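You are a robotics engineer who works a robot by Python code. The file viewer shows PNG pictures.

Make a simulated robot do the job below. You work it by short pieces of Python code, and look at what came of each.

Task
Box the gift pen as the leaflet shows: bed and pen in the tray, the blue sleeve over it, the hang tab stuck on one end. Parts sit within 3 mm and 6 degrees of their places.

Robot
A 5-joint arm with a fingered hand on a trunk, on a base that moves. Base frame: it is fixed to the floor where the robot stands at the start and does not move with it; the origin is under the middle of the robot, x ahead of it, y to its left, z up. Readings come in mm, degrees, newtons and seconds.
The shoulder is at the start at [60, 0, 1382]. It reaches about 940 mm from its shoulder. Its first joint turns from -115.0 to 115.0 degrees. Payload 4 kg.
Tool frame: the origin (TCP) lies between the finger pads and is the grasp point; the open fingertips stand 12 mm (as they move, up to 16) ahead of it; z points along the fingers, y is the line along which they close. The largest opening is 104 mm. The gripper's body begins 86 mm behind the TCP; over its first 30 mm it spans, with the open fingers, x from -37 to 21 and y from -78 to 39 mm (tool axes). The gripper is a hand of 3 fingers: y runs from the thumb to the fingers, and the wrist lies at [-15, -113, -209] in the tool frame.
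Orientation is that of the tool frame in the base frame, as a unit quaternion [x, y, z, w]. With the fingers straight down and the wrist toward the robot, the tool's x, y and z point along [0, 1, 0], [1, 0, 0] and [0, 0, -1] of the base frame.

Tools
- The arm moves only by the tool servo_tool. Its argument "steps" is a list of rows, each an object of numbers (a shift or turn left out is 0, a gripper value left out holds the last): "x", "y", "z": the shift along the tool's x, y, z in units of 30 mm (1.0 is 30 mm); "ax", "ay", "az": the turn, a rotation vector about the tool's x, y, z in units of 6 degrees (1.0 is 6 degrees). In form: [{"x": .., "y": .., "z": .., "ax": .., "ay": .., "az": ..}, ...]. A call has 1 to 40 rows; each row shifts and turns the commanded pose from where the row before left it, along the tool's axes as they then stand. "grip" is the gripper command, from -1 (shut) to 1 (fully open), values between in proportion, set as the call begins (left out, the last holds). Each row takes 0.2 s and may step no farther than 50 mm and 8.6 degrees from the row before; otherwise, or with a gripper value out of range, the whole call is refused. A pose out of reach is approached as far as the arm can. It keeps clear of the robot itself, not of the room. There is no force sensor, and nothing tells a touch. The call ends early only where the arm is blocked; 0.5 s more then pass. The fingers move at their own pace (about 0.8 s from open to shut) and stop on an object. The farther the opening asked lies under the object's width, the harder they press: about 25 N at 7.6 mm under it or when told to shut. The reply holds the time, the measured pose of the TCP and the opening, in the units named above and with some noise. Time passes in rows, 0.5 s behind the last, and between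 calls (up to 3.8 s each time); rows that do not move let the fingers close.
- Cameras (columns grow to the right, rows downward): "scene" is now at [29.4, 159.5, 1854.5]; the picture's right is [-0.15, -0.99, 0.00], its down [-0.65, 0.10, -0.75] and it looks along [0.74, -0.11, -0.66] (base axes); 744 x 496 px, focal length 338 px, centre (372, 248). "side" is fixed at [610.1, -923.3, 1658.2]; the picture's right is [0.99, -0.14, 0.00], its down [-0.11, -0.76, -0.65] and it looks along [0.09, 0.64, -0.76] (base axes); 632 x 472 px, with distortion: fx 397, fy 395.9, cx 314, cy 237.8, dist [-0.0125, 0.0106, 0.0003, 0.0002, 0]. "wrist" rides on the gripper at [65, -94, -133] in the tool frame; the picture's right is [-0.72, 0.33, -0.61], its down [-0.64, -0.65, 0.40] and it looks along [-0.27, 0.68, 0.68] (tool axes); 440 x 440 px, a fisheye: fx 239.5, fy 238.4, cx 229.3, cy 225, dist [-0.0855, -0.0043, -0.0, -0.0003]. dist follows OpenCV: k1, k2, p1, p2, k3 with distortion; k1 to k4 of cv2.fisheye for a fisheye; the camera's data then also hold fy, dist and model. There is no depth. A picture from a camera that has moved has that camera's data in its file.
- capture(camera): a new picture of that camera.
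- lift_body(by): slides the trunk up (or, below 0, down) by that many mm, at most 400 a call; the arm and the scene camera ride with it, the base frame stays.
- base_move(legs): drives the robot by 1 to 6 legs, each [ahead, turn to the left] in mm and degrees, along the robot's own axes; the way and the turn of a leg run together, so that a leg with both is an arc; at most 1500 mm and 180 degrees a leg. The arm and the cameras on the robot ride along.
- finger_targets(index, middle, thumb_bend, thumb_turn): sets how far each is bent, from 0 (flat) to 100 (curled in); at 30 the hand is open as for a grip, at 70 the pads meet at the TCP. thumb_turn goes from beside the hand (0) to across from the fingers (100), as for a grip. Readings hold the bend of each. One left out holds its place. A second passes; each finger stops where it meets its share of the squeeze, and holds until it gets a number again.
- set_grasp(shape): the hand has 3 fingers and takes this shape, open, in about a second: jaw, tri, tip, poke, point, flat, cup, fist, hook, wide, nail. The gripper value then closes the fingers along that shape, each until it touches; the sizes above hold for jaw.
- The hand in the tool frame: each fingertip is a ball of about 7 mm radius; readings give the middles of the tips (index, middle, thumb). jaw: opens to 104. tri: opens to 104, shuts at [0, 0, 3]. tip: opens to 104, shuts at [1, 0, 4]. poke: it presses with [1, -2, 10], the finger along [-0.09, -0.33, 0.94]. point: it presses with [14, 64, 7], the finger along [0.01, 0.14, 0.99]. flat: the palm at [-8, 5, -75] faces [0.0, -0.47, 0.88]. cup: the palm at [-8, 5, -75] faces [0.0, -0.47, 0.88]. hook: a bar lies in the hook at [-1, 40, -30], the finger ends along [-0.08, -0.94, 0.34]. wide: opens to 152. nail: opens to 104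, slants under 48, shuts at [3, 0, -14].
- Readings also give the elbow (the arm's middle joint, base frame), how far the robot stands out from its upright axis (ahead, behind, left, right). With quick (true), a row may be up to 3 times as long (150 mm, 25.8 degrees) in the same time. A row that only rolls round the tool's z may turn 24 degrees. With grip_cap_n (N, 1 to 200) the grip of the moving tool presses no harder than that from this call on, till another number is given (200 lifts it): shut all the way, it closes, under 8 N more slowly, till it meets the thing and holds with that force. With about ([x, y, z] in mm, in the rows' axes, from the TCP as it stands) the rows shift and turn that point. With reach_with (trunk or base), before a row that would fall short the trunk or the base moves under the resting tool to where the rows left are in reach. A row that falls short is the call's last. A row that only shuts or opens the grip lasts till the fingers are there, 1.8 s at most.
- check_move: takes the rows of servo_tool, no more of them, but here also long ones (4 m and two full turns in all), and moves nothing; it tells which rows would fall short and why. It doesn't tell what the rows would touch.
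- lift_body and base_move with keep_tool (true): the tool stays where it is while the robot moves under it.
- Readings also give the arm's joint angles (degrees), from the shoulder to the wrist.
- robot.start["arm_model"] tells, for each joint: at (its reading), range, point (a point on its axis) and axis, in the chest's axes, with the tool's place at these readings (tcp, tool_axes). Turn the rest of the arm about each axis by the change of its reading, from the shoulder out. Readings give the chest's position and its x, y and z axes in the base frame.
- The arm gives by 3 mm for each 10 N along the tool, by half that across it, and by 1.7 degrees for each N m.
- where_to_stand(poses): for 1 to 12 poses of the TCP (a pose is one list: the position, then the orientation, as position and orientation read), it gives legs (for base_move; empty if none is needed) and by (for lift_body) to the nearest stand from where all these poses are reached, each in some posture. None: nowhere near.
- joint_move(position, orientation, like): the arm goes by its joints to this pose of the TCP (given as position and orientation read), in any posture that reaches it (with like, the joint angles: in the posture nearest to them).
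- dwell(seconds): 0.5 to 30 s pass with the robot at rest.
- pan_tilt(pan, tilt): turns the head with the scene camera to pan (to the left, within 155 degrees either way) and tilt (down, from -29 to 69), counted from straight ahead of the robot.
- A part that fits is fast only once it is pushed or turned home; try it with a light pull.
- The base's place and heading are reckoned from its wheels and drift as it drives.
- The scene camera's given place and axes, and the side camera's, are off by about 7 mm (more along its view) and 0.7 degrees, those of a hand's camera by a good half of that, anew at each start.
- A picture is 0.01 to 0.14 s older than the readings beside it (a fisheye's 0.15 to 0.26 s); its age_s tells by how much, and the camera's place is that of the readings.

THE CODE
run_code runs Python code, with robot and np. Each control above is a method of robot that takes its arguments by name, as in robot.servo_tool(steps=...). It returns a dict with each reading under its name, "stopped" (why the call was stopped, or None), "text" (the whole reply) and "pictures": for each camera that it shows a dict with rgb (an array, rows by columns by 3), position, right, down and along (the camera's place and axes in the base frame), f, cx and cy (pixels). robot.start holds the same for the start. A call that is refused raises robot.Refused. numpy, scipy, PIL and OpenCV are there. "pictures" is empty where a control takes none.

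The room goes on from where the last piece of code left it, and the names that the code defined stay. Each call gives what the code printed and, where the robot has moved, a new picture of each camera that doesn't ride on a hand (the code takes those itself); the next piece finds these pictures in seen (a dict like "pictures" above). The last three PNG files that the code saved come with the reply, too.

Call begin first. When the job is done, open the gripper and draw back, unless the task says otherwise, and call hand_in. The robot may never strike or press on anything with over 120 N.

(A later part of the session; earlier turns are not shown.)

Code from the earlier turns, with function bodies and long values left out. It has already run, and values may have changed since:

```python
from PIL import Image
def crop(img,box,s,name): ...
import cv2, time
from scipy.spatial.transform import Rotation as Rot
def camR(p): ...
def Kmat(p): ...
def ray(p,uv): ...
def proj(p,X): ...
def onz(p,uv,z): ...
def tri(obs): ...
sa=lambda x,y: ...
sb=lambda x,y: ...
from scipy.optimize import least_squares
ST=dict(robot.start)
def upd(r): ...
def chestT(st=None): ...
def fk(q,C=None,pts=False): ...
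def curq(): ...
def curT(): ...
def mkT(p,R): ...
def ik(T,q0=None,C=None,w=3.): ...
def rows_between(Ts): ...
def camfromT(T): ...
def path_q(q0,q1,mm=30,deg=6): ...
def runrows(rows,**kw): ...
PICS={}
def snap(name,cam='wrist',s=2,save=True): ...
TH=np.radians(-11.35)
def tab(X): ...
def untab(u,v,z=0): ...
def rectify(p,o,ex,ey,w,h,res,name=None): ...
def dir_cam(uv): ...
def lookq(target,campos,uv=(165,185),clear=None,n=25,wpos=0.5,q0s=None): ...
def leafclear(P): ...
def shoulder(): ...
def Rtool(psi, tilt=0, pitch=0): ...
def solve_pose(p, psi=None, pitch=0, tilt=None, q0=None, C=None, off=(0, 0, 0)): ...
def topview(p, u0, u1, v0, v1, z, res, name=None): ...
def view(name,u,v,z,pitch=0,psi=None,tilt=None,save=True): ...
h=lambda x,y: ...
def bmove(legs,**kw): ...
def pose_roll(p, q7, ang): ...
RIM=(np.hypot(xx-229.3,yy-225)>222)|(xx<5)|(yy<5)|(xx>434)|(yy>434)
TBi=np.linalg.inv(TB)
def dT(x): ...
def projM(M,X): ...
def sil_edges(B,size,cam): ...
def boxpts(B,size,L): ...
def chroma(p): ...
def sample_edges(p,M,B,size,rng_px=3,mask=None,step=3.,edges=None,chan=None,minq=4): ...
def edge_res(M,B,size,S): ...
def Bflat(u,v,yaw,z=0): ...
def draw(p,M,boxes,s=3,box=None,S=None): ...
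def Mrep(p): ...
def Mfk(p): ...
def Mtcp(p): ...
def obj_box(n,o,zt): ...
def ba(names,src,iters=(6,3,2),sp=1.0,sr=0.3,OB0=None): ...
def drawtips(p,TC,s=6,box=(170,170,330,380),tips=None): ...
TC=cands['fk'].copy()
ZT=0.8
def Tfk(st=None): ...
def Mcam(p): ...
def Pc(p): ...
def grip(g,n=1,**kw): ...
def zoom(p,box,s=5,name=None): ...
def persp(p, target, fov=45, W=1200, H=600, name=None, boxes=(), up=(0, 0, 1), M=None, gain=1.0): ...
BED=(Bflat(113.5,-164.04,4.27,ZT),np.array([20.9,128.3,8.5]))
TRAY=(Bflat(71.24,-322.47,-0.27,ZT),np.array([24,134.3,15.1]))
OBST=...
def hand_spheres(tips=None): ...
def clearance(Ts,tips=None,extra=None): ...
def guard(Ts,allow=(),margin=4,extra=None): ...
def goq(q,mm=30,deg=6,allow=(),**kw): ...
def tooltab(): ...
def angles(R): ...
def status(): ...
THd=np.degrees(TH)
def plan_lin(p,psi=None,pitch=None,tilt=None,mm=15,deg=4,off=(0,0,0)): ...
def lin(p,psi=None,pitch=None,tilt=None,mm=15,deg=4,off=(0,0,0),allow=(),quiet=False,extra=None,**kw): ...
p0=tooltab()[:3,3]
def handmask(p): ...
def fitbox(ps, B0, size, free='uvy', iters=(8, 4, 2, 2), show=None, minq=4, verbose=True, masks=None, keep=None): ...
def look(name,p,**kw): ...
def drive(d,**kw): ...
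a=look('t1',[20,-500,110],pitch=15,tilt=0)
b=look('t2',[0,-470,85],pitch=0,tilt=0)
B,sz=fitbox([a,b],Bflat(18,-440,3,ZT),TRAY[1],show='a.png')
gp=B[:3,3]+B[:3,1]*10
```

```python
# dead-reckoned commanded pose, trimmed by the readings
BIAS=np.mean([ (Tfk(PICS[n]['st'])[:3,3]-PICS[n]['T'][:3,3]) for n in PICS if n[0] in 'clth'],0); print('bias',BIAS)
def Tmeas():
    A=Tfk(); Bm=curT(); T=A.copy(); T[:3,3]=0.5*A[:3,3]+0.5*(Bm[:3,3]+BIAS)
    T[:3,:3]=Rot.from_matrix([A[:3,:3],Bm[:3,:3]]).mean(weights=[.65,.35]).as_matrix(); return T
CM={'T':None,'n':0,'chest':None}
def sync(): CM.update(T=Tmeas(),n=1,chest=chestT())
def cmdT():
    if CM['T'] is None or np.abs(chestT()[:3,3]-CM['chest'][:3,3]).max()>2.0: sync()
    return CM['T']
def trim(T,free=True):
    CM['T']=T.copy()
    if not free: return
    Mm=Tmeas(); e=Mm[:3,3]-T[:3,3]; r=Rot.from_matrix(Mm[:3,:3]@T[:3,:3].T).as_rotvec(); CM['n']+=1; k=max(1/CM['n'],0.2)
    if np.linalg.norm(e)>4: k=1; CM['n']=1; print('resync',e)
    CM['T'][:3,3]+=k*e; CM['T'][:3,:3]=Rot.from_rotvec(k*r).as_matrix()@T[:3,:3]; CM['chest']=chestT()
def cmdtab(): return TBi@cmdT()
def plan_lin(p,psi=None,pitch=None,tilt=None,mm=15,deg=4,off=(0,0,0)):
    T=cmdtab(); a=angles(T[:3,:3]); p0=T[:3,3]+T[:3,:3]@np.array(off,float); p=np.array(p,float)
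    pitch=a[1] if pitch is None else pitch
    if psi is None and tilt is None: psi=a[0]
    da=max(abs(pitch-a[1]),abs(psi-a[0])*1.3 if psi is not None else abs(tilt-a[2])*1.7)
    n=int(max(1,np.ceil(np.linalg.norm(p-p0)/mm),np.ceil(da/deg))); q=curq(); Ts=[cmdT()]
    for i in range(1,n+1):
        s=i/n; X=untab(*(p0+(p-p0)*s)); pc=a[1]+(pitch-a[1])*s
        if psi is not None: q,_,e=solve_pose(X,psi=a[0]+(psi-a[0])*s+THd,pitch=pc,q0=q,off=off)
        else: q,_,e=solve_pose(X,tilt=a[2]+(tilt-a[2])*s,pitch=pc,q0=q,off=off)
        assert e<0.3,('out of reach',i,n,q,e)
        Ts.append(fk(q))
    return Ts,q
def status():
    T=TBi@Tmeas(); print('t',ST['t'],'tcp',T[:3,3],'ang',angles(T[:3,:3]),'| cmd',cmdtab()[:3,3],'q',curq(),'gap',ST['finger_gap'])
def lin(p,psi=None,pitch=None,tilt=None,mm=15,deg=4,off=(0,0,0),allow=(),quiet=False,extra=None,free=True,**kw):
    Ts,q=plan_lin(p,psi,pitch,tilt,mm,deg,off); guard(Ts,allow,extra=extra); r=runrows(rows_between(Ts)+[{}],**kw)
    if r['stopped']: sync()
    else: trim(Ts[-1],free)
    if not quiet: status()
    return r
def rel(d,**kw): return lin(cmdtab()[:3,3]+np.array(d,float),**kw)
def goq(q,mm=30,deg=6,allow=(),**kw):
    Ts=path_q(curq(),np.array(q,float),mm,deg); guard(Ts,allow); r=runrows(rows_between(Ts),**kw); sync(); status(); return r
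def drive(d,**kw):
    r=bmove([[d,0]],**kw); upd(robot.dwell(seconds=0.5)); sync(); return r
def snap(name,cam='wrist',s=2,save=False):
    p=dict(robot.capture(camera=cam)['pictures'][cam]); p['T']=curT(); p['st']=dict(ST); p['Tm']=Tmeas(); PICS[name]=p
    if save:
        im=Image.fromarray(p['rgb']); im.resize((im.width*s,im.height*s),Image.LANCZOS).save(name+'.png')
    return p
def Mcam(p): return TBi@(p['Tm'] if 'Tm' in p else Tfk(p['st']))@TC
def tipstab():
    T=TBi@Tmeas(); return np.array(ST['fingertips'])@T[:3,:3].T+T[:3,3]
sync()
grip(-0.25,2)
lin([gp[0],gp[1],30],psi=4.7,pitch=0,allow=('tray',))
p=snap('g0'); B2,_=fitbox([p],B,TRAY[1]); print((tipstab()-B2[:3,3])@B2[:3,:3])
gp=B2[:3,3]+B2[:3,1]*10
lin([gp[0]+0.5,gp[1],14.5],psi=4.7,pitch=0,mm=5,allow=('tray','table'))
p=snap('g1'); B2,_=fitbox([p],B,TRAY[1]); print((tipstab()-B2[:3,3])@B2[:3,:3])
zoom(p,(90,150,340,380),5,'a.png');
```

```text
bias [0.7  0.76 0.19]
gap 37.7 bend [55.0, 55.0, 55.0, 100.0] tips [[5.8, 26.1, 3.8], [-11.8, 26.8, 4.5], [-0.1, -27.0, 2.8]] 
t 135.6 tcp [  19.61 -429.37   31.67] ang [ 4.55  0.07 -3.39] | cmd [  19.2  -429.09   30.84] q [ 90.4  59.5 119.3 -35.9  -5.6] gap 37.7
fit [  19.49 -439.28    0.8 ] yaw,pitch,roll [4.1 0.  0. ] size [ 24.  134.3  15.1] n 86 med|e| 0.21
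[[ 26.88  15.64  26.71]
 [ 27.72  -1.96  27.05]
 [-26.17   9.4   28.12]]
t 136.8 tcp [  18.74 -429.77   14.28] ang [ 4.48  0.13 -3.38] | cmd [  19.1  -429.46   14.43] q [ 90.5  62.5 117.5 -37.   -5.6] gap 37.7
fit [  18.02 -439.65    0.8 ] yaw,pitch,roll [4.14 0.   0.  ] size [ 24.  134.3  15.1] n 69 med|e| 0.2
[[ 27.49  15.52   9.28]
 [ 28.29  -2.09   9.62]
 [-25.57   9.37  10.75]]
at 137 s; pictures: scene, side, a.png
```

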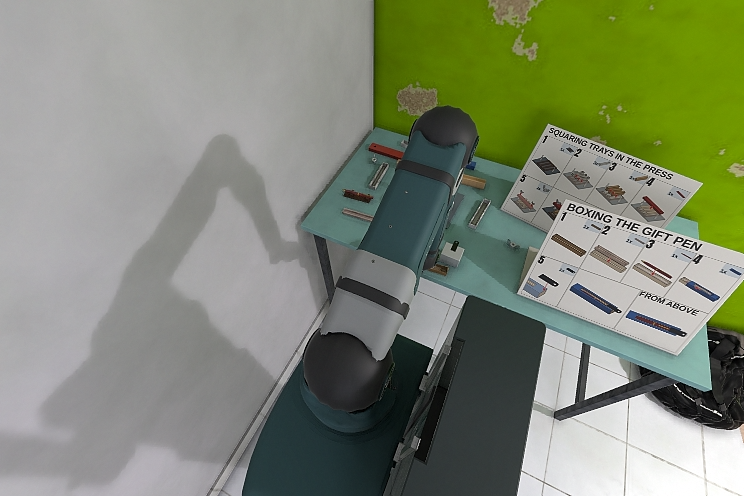

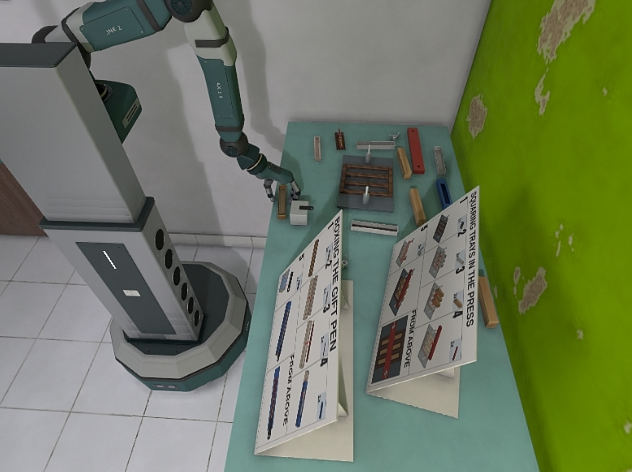

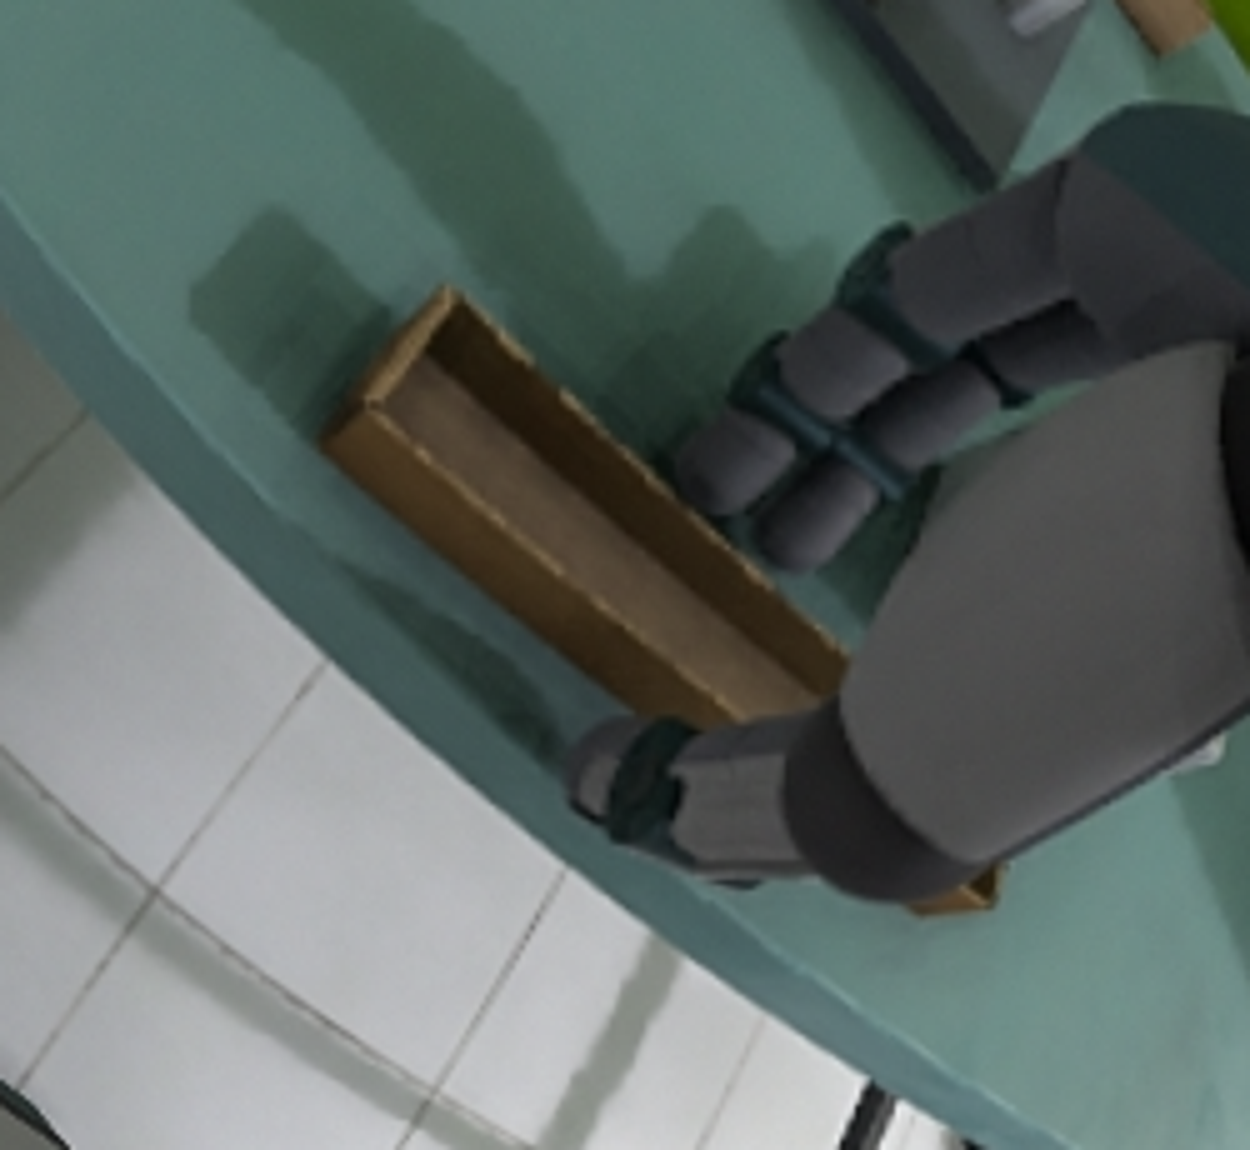

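```python
grip(-1,1,grip_cap_n=6); upd(robot.dwell(seconds=0.5)); print(ST['finger_gap'],ST['fingertips'])
p=snap('g2'); B3,_=fitbox([p],B2,TRAY[1]); HB=np.linalg.inv(TBi@p['Tm'])@B3
del OBST['tray']
rel([0,0,25],mm=5,allow=('table',))
p=snap('g3'); Bh=TBi@p['Tm']@HB; print(Bh[:3,3]); B4,_=fitbox([p],Bh,TRAY[1],free='uvyp',iters=(4,2,2))
Image.fromarray(np.concatenate([zoom(PICS['g2'],(120,170,320,360),4),zoom(p,(120,170,320,360),4)],1)).save('a.png')
```

```text
gap 20.5 bend [64.0, 63.0, 61.0, 100.0] tips [[6.5, 14.2, 4.8], [-10.7, 16.2, 3.9], [-0.2, -20.5, 3.3]] 
20.6 [[6.5, 14.2, 4.8], [-10.7, 16.2, 3.9], [-0.2, -20.5, 3.3]]
fit [  17.81 -439.6     0.8 ] yaw,pitch,roll [7.02 0.   0.  ] size [ 24.  134.3  15.1] n 57 med|e| 0.23
t 140.0 tcp [  19.17 -429.42   39.14] ang [ 4.48  0.13 -3.38] | cmd [  19.11 -429.45   39.35] q [ 90.5  58.2 120.1 -35.3  -5.6] gap 20.6
[  18.1  -439.28   25.46]
fit [  17.57 -439.27   25.46] yaw,pitch,roll [ 6.43 -0.2   0.06] size [ 24.  134.3  15.1] n 58 med|e| 0.06
at 140 s; pictures: scene, side, a.png
```

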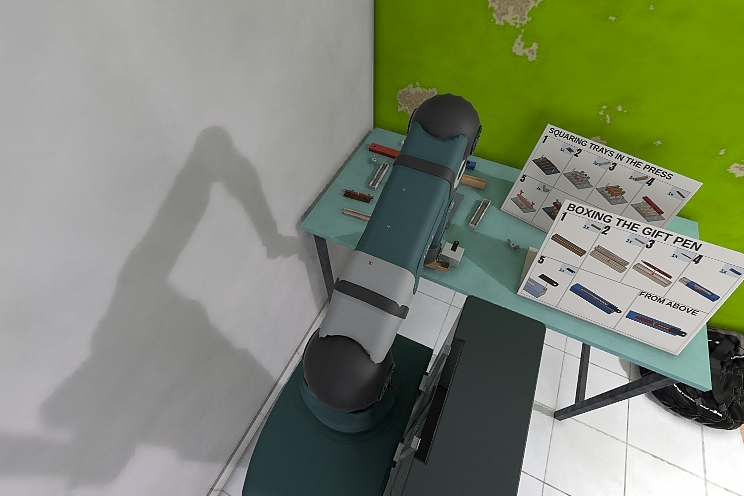

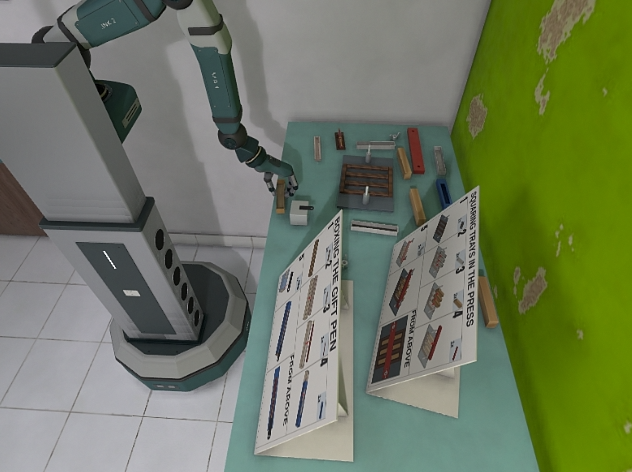

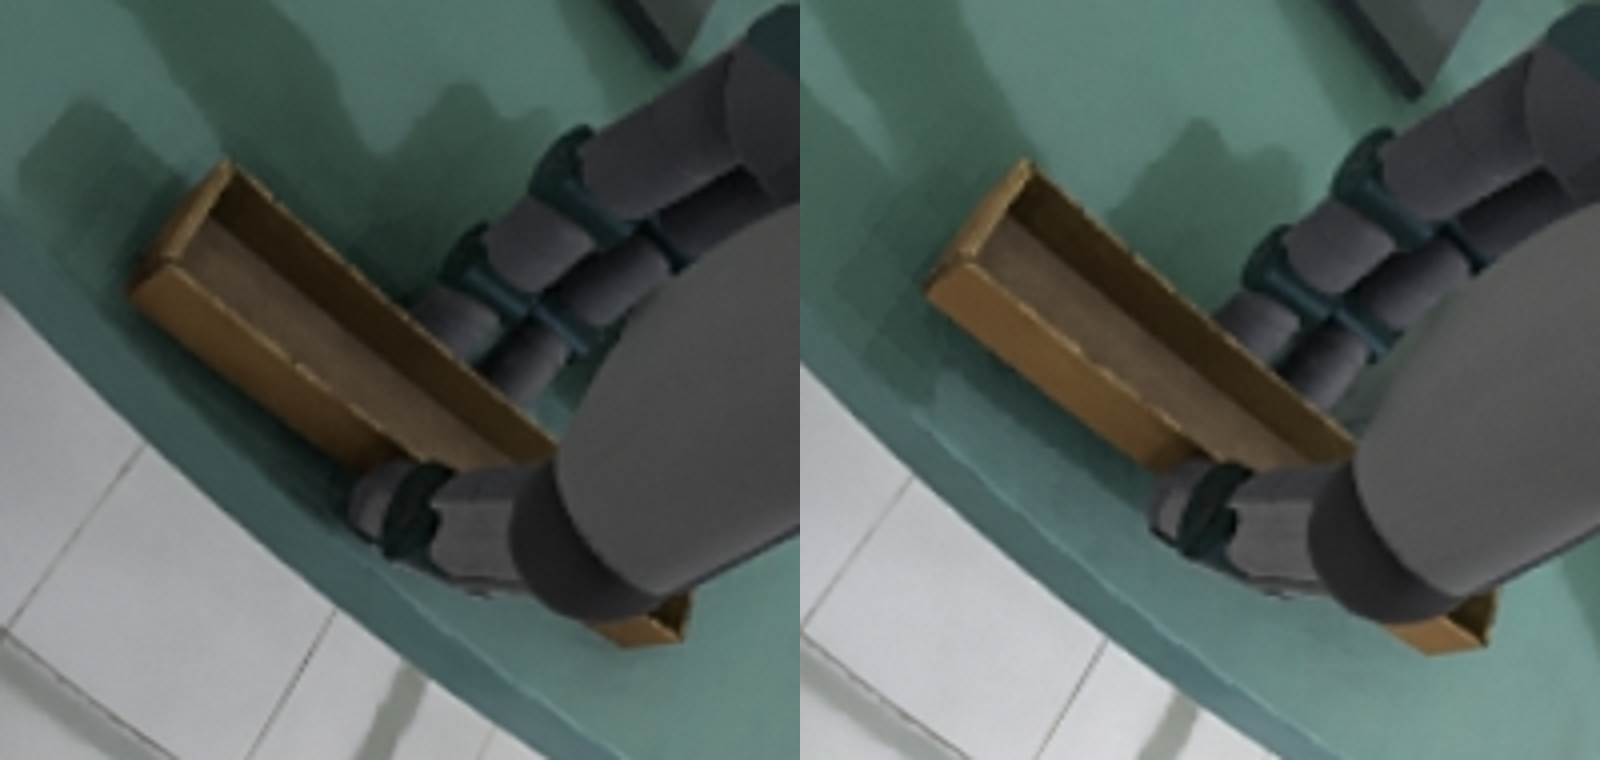

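```python
HB=np.linalg.inv(TBi@p['Tm'])@B4
rel([6,0,5])
drive(175)
def heldB(H,T=None): return (cmdtab() if T is None else T)@H
def ypr(B): return Rot.from_matrix(B[:3,:3]).as_euler('ZXY',degrees=True)
def solve_held(H,target,yaw=None,pitch=0.,roll=0.,vfree=False,pt=(0,0,0),q0=None,C=None):
    # joint angles that put the held thing's point pt at target; one of v / yaw / pitch is left free
    q0=curq() if q0 is None else q0
    def f(q):
        Bq=TBi@fk(q,C)@H; e=Bq[:3,3]+Bq[:3,:3]@np.array(pt,float)-target; a=ypr(Bq); r=[e[0],e[2],(a[2]-roll)*3]
        if not vfree: r.append(e[1])
        if yaw is not None: r.append(((a[0]-yaw+180)%360-180)*3)
        if pitch is not None: r.append((a[1]-pitch)*3)
        return np.array(r)
    s=least_squares(f,q0); return s.x,TBi@fk(s.x,C)@H,np.linalg.norm(s.fun)
def go_held(H,target,yaw=None,pitch=0.,roll=0.,vfree=False,pt=(0,0,0),**kw):
    q,Bq,e=solve_held(H,np.array(target,float),yaw,pitch,roll,vfree,pt); assert e<0.3,e
    T=TBi@fk(q); a=angles(T[:3,:3]); print('held ->',Bq[:3,3],ypr(Bq))
    return lin(T[:3,3],psi=a[0],pitch=a[1],**kw)
go_held(HB,[74,-320,22],yaw=0.8,vfree=True)
p=snap('g4'); B4,_=fitbox([p],heldB(HB,TBi@p['Tm']),TRAY[1],free='uvyp',iters=(4,2,2)); HB=np.linalg.inv(TBi@p['Tm'])@B4
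go_held(HB,[74,-320,6],yaw=0.8,vfree=True,mm=8)
go_held(HB,[74,-320,ZT+0.2],yaw=0.8,vfree=True,mm=2,allow=('table',),free=False)
grip(-0.3,2)
rel([0,0,50],mm=10,allow=('table',))
p=snap('g5'); TRB,_=fitbox([p],Bflat(74,B4[1,3],0.8,ZT),TRAY[1],show='a.png'); OBST['tray']=(TRB,TRAY[1]); print(ST['robot x, y, heading'][2]-THd)
```

```text
t 140.5 tcp [  24.62 -429.71   44.46] ang [ 4.53  0.13 -3.42] | cmd [  25.02 -429.5    44.37] q [ 90.5  57.3 119.7 -34.   -5.7] gap 20.6
base tab [-450.94 -328.16] hd 91.05 shoulder [-451.47 -268.05  455.55] tcp [  22.62 -256.46   43.7 ]
held -> [  74.   -317.38   22.  ] [0.8 0.  0. ]
t 144.2 tcp [  76.04 -307.96   35.87] ang [-1.32 -0.07 -3.19] | cmd [  76.3  -307.87   35.79] q [ 96.1  60.9 108.9 -27.   -5.2] gap 18.3
fit [  73.29 -317.83   22.15] yaw,pitch,roll [ 1.19  0.19 -0.14] size [ 24.  134.3  15.1] n 58 med|e| 0.16
held -> [  74.  -325.4    6. ] [ 0.8 -0.   0. ]
t 145.1 tcp [  76.33 -313.71   20.3 ] ang [-1.44 -0.02 -3.41] | cmd [  76.68 -314.9    19.88] q [ 96.6  63.4 107.1 -27.7  -5.7] gap 18.3
held -> [  74.   -325.67    1.  ] [0.8 0.  0. ]
t 146.0 tcp [  77.53 -315.47   15.09] ang [-1.51 -0.02 -3.45] | cmd [  76.85 -315.77   14.68] q [ 96.7  64.3 106.3 -27.8  -5.8] gap 18.3
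gap 34.8 bend [56.0, 56.0, 57.0, 100.0] tips [[5.6, 25.3, 3.8], [-11.1, 25.3, 4.9], [-0.2, -25.6, 3.2]] 
t 148.9 tcp [  77.62 -315.36   64.45] ang [-1.58 -0.05 -3.47] | cmd [  77.04 -315.67   64.62] q [ 96.8  56.3 111.  -24.5  -5.8] gap 34.6
fit [  74.39 -324.63    0.8 ] yaw,pitch,roll [-0.19  0.    0.  ] size [ 24.  134.3  15.1] n 122 med|e| 0.15
91.05
at 149 s; pictures: scene, side, a.png
```

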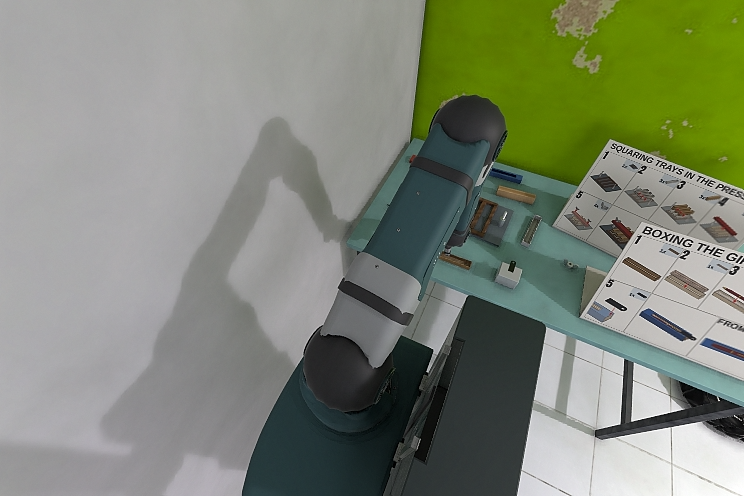

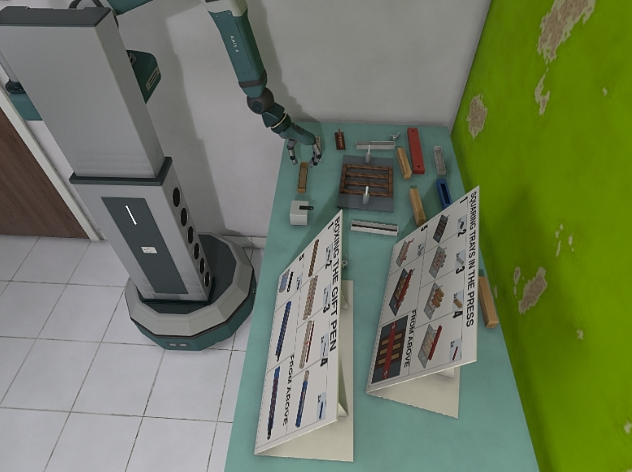

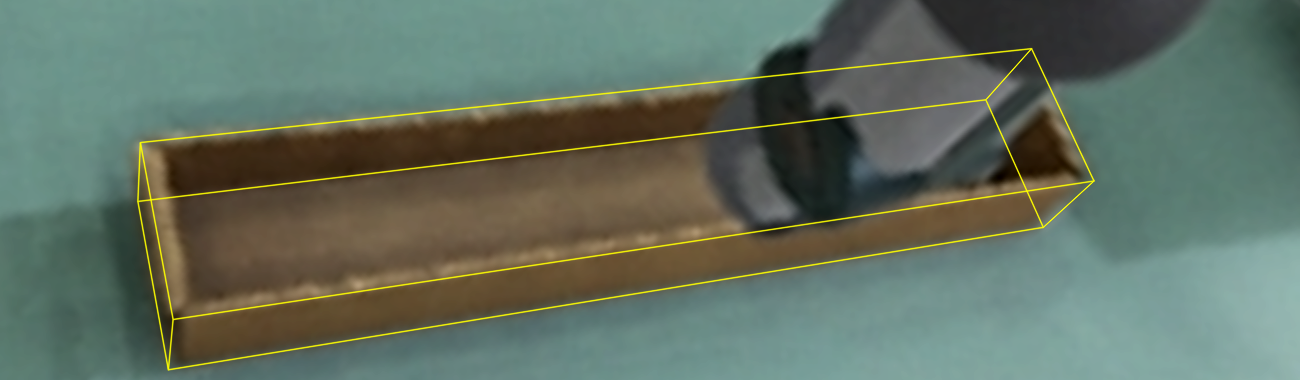

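```python
fitbox([PICS['l1']],BED[0],BED[1],free='uvyH',iters=(3,2,2),show='b.png')
fitbox([PICS['l1'],PICS['c9'],PICS['v3']],BED[0],BED[1],free='uvyzWLH',iters=(3,2,2))
a=look('b1',[110,-215,70],pitch=12,tilt=0); b=look('b2',[112,-175,50],pitch=0,psi=4.3)
BB,_=fitbox([a,b],BED[0],BED[1],show='a.png'); fitbox([a],BB,BED[1]);fitbox([b],BB,BED[1]); fitbox([a,b],BB,BED[1],free='uvyzWLH',iters=(2,2));
```

```text
fit [ 114.32 -164.56    0.8 ] yaw,pitch,roll [4.15 0.   0.  ] size [ 20.9  128.3    9.09] n 144 med|e| 0.04
fit [ 113.23 -164.08    1.27] yaw,pitch,roll [4.23 0.   0.  ] size [ 20.65 127.38   9.17] n 402 med|e| 0.05
t 150.6 tcp [ 110.56 -215.22   69.22] ang [ 3.91 12.21  0.03] | cmd [ 110.11 -215.04   69.84] q [86.6 58.4 95.8  1.   0.1] gap 34.6
t 152.0 tcp [ 112.96 -175.31   50.62] ang [4.37 0.08 2.52] | cmd [ 112.19 -175.06   50.12] q [ 82.9  61.1 101.5 -19.6   4.2] gap 34.6
fit [ 115.09 -166.7     0.8 ] yaw,pitch,roll [4.25 0.   0.  ] size [ 20.9 128.3   8.5] n 238 med|e| 0.28
fit [ 115.25 -166.94    0.8 ] yaw,pitch,roll [4.13 0.   0.  ] size [ 20.9 128.3   8.5] n 143 med|e| 0.04
fit [ 113.99 -166.63    0.8 ] yaw,pitch,roll [4.28 0.   0.  ] size [ 20.9 128.3   8.5] n 92 med|e| 0.05
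fit [ 117.47 -167.32   -6.61] yaw,pitch,roll [4.19 0.   0.  ] size [ 21.   131.24  10.23] n 245 med|e| 0.05
at 153 s; pictures: scene, side, b.png, a.png
```

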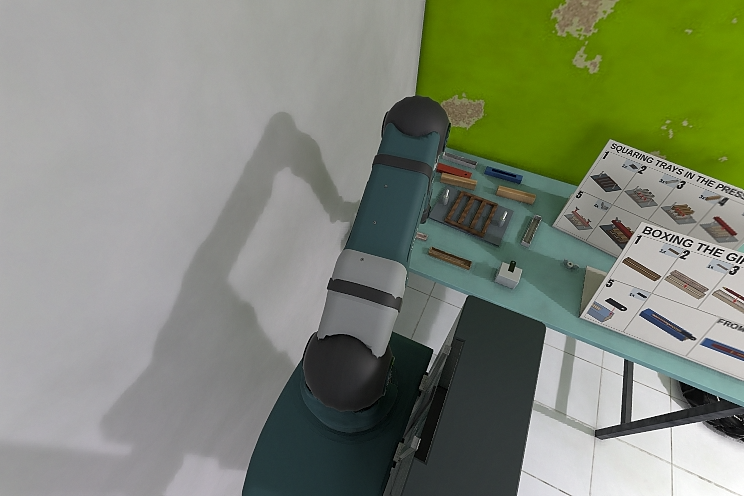

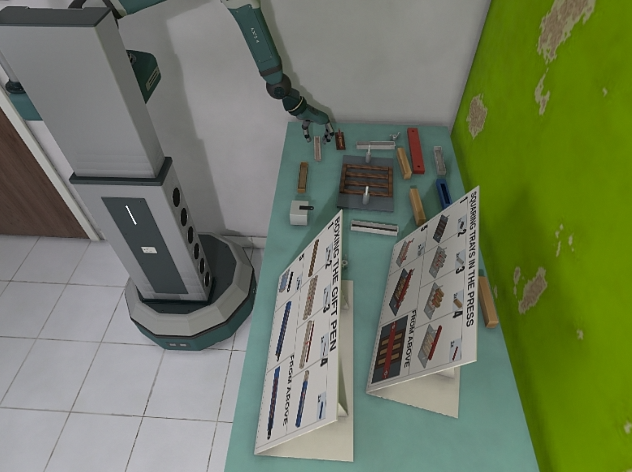

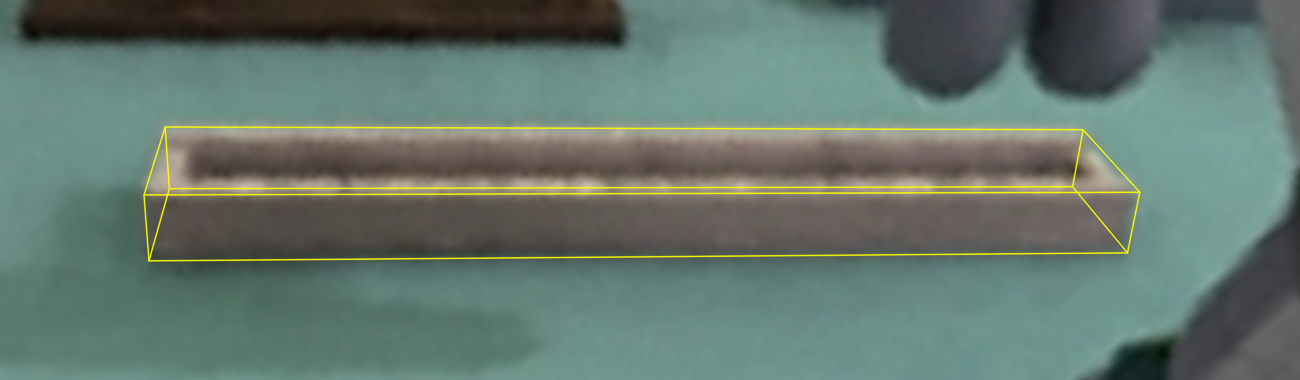

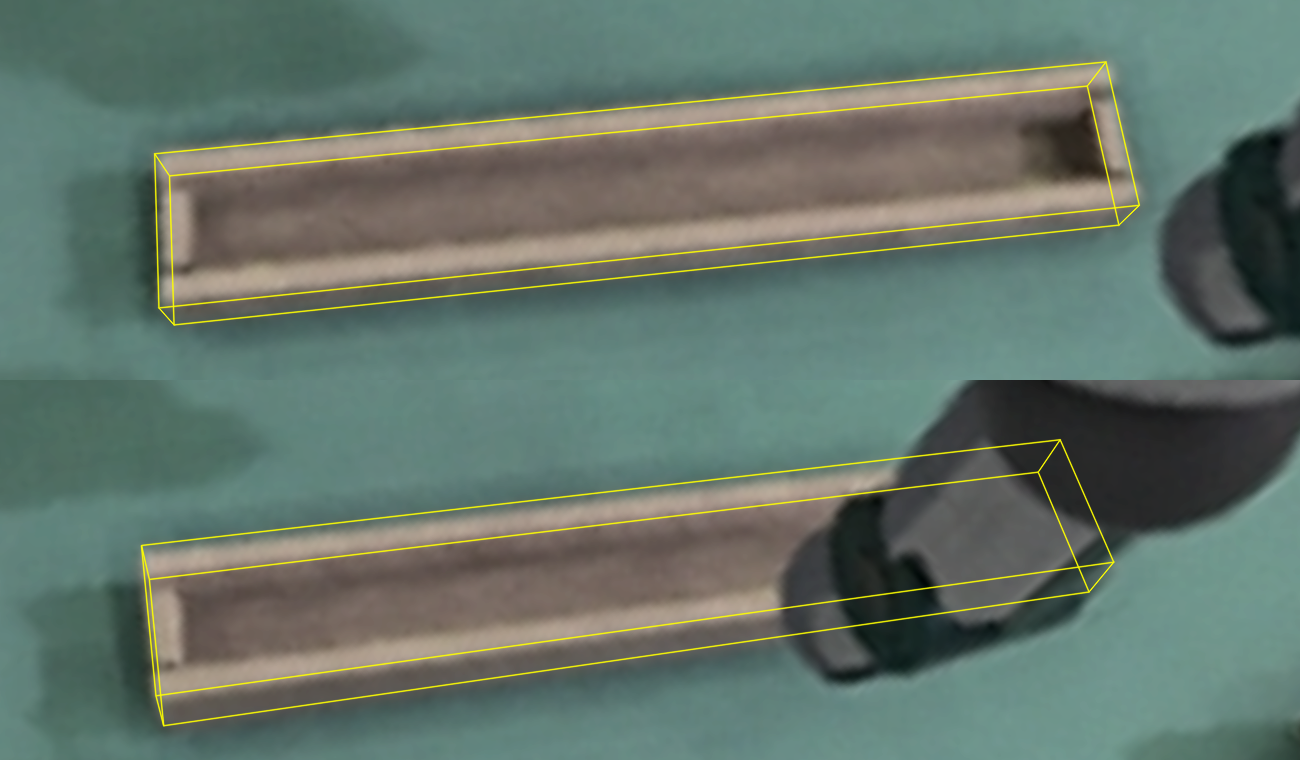

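```python
BEDS=np.array([20.75,127.8,9.2])
upd(robot.servo_tool(steps=[{}],grip=-0.3)); 
rel([0,0,25])
upd(robot.set_grasp(shape='tri'))
for g in [-0.3,-0.4,-0.5,-0.6,-0.7]: grip(g,2)
```

```text
t 153.6 tcp [ 111.89 -174.52   74.77] ang [4.33 0.08 2.62] | cmd [ 112.13 -174.95   75.05] q [ 82.8  57.3 103.8 -18.1   4.3] gap 34.6
gap 37.2 bend [56.0, 56.0, 56.0, 100.0] tips [[9.3, 26.6, 3.6], [-8.8, 25.5, 4.3], [0.6, -26.6, 2.4]] 
gap 30.0 bend [58.0, 58.0, 59.0, 100.0] tips [[9.7, 22.9, 4.0], [-9.3, 23.1, 3.9], [-0.2, -22.9, 3.5]] 
gap 27.4 bend [60.0, 60.0, 59.0, 100.0] tips [[8.8, 19.8, 4.2], [-8.4, 19.5, 4.5], [0.2, -21.0, 3.5]] 
gap 20.0 bend [61.0, 62.0, 62.0, 100.0] tips [[9.0, 17.6, 3.9], [-8.6, 16.6, 4.2], [-0.8, -16.9, 1.5]] 
gap 14.4 bend [64.0, 64.0, 64.0, 100.0] tips [[9.1, 15.0, 3.6], [-9.0, 14.4, 3.4], [0.2, -15.6, 3.0]]
at 161 s; pictures: scene, side
```

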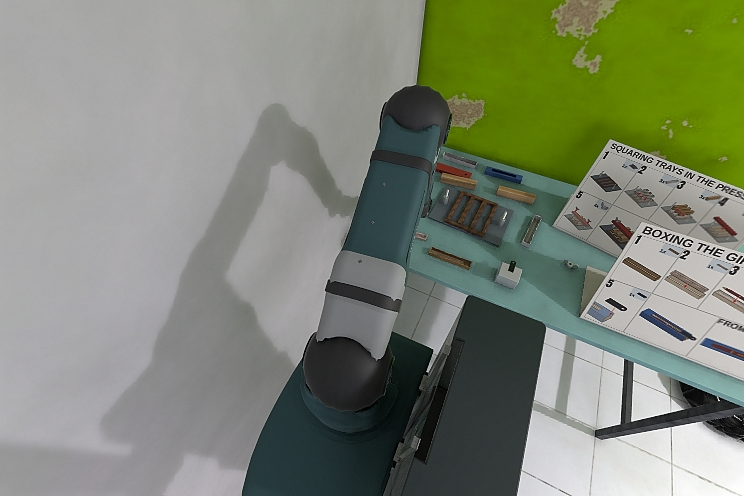

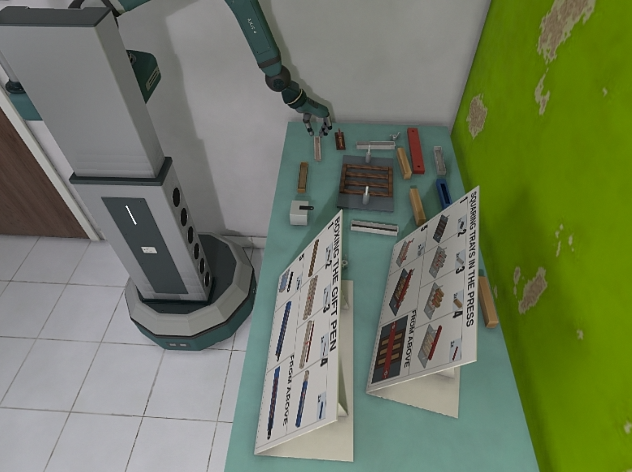

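```python
grip(-0.33,2); OBST['bed']=(BB,BEDS)
gp=np.array([114.5,-166.7])
lin([gp[0]+0.3,gp[1],28],psi=4.25,pitch=0,mm=12)
p=snap('b3'); B2,_=fitbox([p],BB,BEDS); print((tipstab()-B2[:3,3])@B2[:3,:3])
for z in [16,14,13,12]:
    lin([gp[0]+0.3,gp[1],z],psi=4.25,pitch=0,mm=4,allow=('table','bed'),free=z>13); print(tipstab()[:,2],ST['bend'])
p=snap('b4'); B2,_=fitbox([p],BB,BEDS); print((tipstab()-B2[:3,3])@B2[:3,:3])
zoom(p,(110,170,340,380),5,'a.png');
```

```text
gap 33.2 bend [56.0, 57.0, 57.0, 100.0] tips [[8.4, 24.4, 4.1], [-9.0, 24.4, 4.5], [0.3, -24.6, 2.7]] 
t 163.5 tcp [ 115.29 -165.07   28.39] ang [4.07 0.03 3.45] | cmd [ 114.9  -166.37   28.08] q [ 82.   64.8  98.7 -20.6   5.7] gap 33.2
fit [ 111.06 -166.33    0.8 ] yaw,pitch,roll [4.03 0.   0.  ] size [ 20.75 127.8    9.2 ] n 79 med|e| 0.24
[[ 28.7    9.61  23.99]
 [ 28.72  -7.74  22.54]
 [-20.29   1.4   24.92]]
t 164.7 tcp [ 114.61 -166.45   17.  ] ang [ 4.06 -0.08  3.4 ] | cmd [ 114.76 -166.65   16.2 ] q [ 82.1  66.5  97.7 -21.4   5.6] gap 33.2
[13.44 12.01 14.29] [56.0, 57.0, 57.0, 100.0]
t 165.2 tcp [ 114.86 -165.99   14.82] ang [ 4.06 -0.08  3.4 ] | cmd [ 114.81 -166.56   14.16] q [ 82.1  66.9  97.4 -21.5   5.6] gap 33.2
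[11.26  9.83 12.11] [56.0, 57.0, 57.0, 100.0]
t 165.8 tcp [ 114.96 -166.43   13.67] ang [ 4.11 -0.15  3.36] | cmd [ 114.8 -166.7   13. ] q [ 82.1  67.1  97.2 -21.6   5.5] gap 33.2
[10.13  8.71 10.93] [56.0, 57.0, 57.0, 100.0]
t 166.3 tcp [ 115.02 -166.46   12.81] ang [ 4.08 -0.15  3.31] | cmd [ 114.8 -166.7   12. ] q [ 82.1  67.3  97.1 -21.7   5.5] gap 33.5
[ 9.27  8.99 10.07] [56.0, 57.0, 57.0, 100.0]
fit [ 114.17 -166.39    0.8 ] yaw,pitch,roll [4.13 0.   0.  ] size [ 20.75 127.8    9.2 ] n 78 med|e| 0.25
[[ 25.25   8.47   8.47]
 [ 25.34  -8.54   8.19]
 [-23.76   0.35   9.27]]
at 166 s; pictures: scene, side, a.png
```

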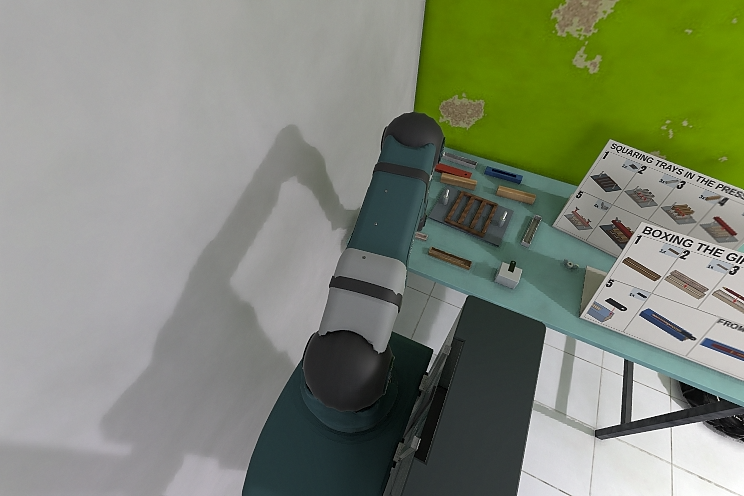

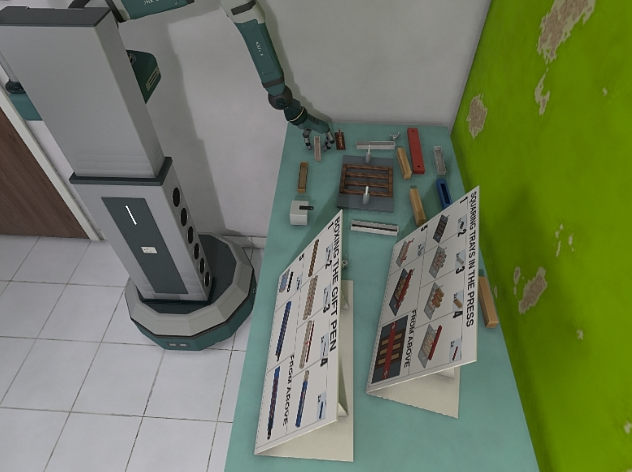

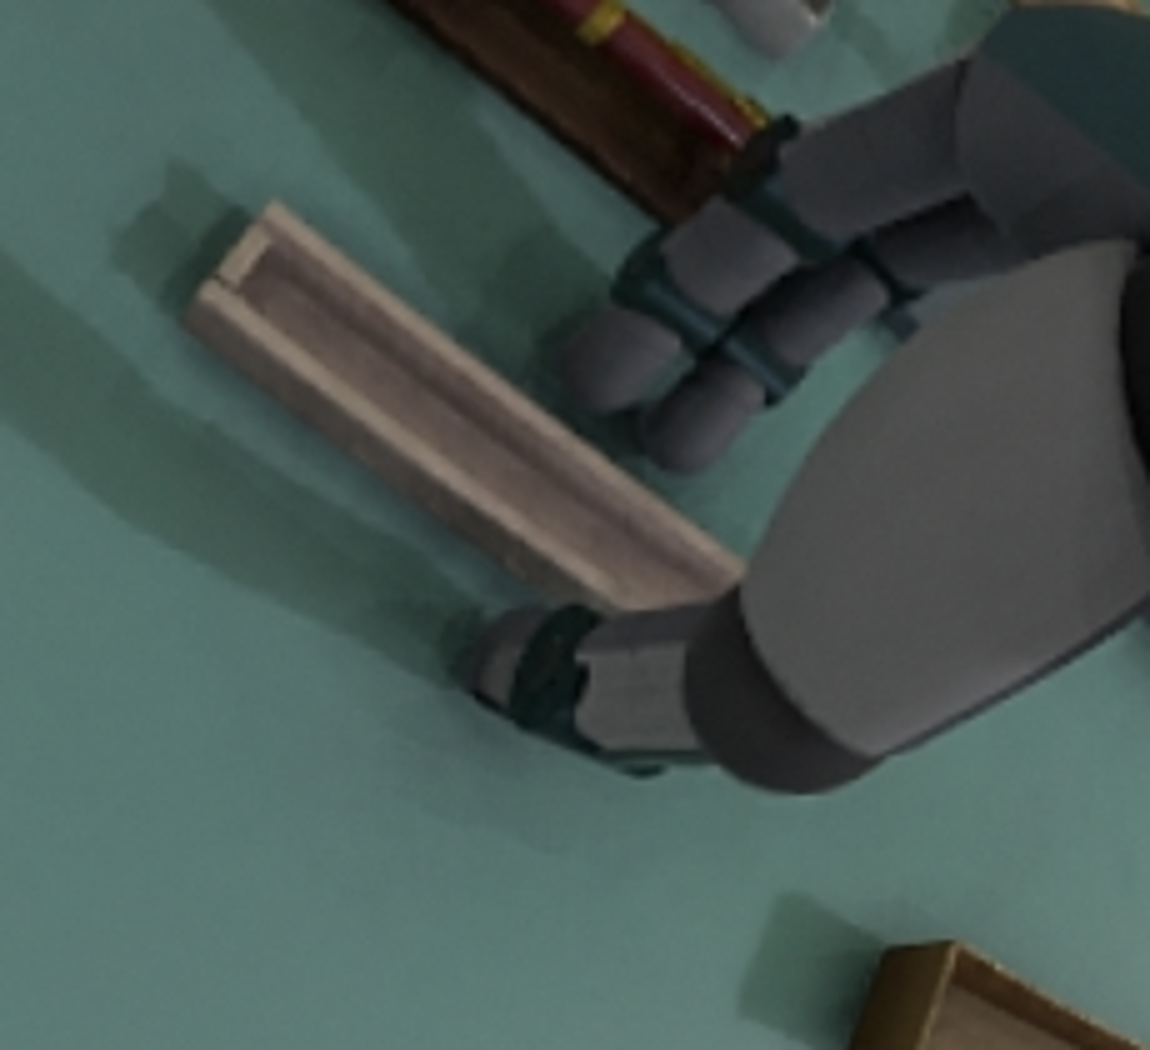

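```python
lin([gp[0]+0.1,gp[1],11.0],psi=4.25,pitch=0,mm=4,allow=('table','bed'),free=False); print(tipstab()[:,2],ST['bend'])
grip(-0.76,1,grip_cap_n=5); upd(robot.dwell(seconds=0.5)); print(ST['finger_gap'],tipstab())
p=snap('b5'); B3,_=fitbox([p],B2,BEDS,iters=(3,2,2)); HB=np.linalg.inv(TBi@p['Tm'])@B3
del OBST['bed']
rel([0,0,25],mm=4,allow=('table',))
p=snap('b6'); Bh=TBi@p['Tm']@HB; print(Bh[:3,3]); B4,_=fitbox([p],Bh,BEDS,free='uvyp',iters=(3,2,2),show='b.png')
Image.fromarray(np.concatenate([zoom(PICS['b5'],(120,170,320,360),4),zoom(p,(120,170,320,360),4)],1)).save('a.png')
```

```text
t 166.8 tcp [ 114.16 -166.65   12.53] ang [ 4.08 -0.15  3.31] | cmd [ 114.6 -166.7   11. ] q [ 82.1  67.3  97.3 -21.9   5.5] gap 33.5
[8.99 8.29 9.79] [56.0, 57.0, 57.0, 100.0]
gap 16.6 bend [64.0, 65.0, 62.0, 100.0] tips [[8.6, 13.9, 3.2], [-10.2, 13.8, 3.8], [-0.2, -17.7, 2.6]] 
15.8 [[ 126.98 -157.96    9.15]
 [ 128.9  -173.75    8.54]
 [  96.84 -168.36   10.  ]]
fit [ 111.85 -166.84    0.8 ] yaw,pitch,roll [5.77 0.   0.  ] size [ 20.75 127.8    9.2 ] n 57 med|e| 0.19
t 170.2 tcp [ 114.68 -166.58   36.03] ang [ 4.   -0.08  3.4 ] | cmd [ 114.62 -166.68   36.01] q [ 82.1  63.6  99.7 -20.5   5.6] gap 14.1
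[ 112.04 -166.33   24.18]
fit [ 111.44 -166.08   24.18] yaw,pitch,roll [ 3.46 -1.64  0.07] size [ 20.75 127.8    9.2 ] n 59 med|e| 0.15
at 170 s; pictures: scene, side, b.png, a.png
```

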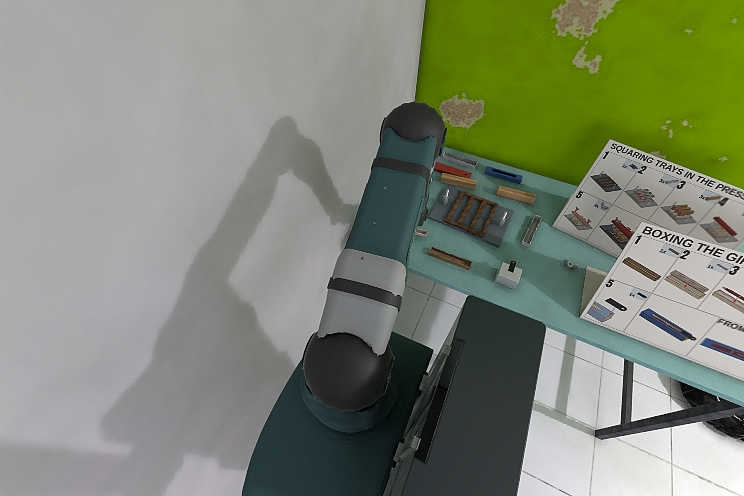

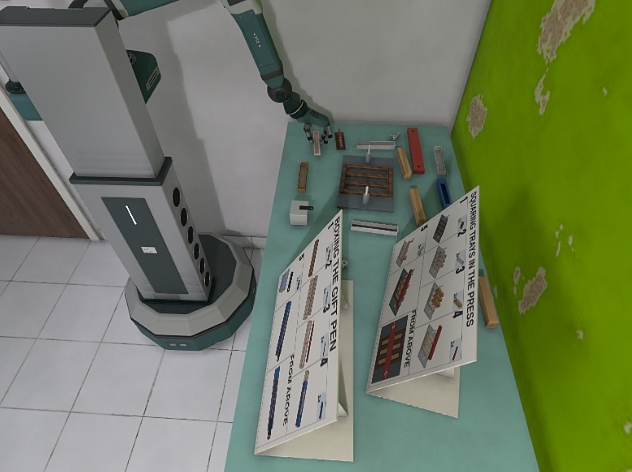

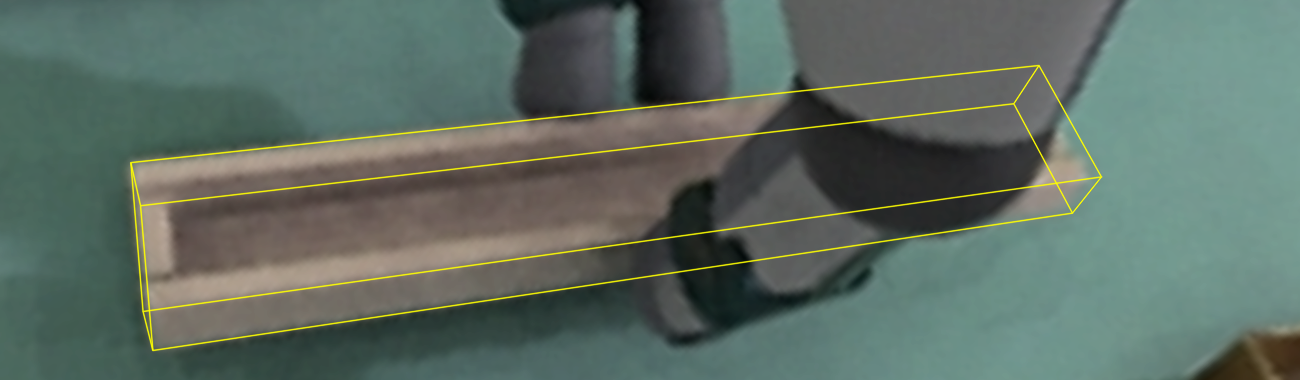

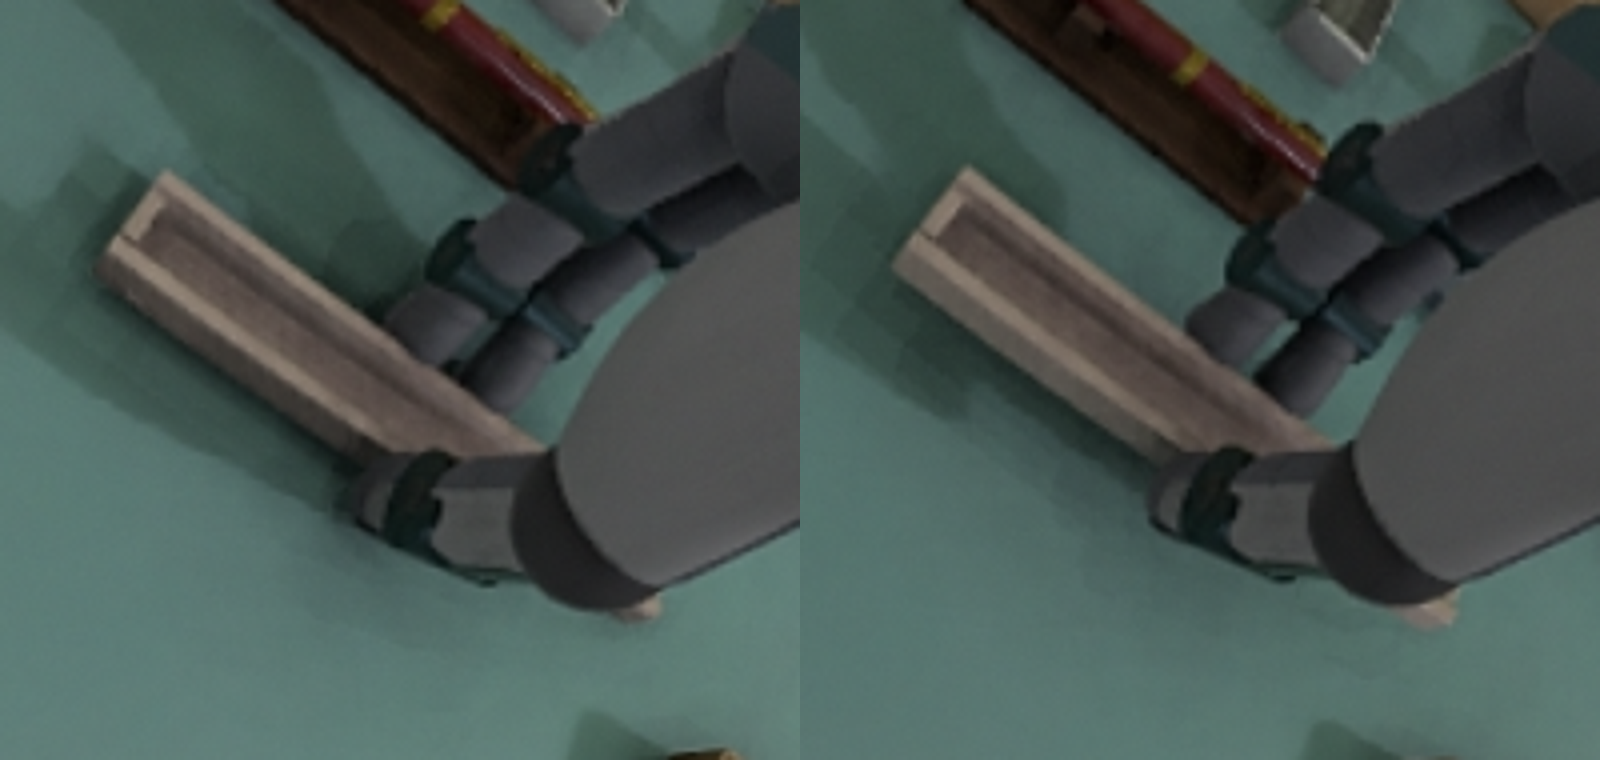

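```python
HB=np.linalg.inv(TBi@p['Tm'])@B4
rel([-10,0,10],mm=6)
def base_for(H,target,yaw,pitch=0.,pt=(0,0,0)):
    q,Bq,e=solve_held(H,np.array(target,float),yaw,pitch,0,True,pt); v=(Bq[:3,3]+Bq[:3,:3]@np.array(pt,float))[1]; return target[1]-v
d=base_for(HB,[74.4,-324.6,20],-0.2); print(d)
drive(float(d)); print(ST['finger_gap'],ST['fingertips'])
go_held(HB,[74.4,-324.6,34],yaw=-0.2,vfree=True)
p=snap('b7'); B4,_=fitbox([p],heldB(HB,TBi@p['Tm']),BEDS,free='uvyp',iters=(3,2,2),show='b.png')
zoom(p,(110,170,340,380),5,'a.png');
```

```text
t 171.3 tcp [ 105.22 -166.6    46.43] ang [ 4.01 -0.14  3.44] | cmd [ 104.74 -166.66   46.09] q [ 82.   61.3 102.7 -21.3   5.7] gap 14.1
-140.15680258749765
base tab [-446.5 -471.7] hd 90.44999999999999 shoulder [-449.81 -413.29  454.17] tcp [ 105.81 -311.16   47.5 ]
14.1 [[8.0, 13.1, 4.0], [-7.9, 13.9, 3.7], [-0.4, -18.2, 2.8]]
held -> [  74.4  -325.75   34.  ] [-0.2  0.   0. ]
t 174.1 tcp [  76.82 -326.38   45.94] ang [0.32 0.12 5.02] | cmd [  77.2  -326.58   45.88] q [ 83.5  59.8 109.3 -26.3   8.3] gap 14.1
fit [  73.52 -325.46   34.13] yaw,pitch,roll [1.04 0.94 0.29] size [ 20.75 127.8    9.2 ] n 29 med|e| 0.03
at 174 s; pictures: scene, side, b.png, a.png
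```

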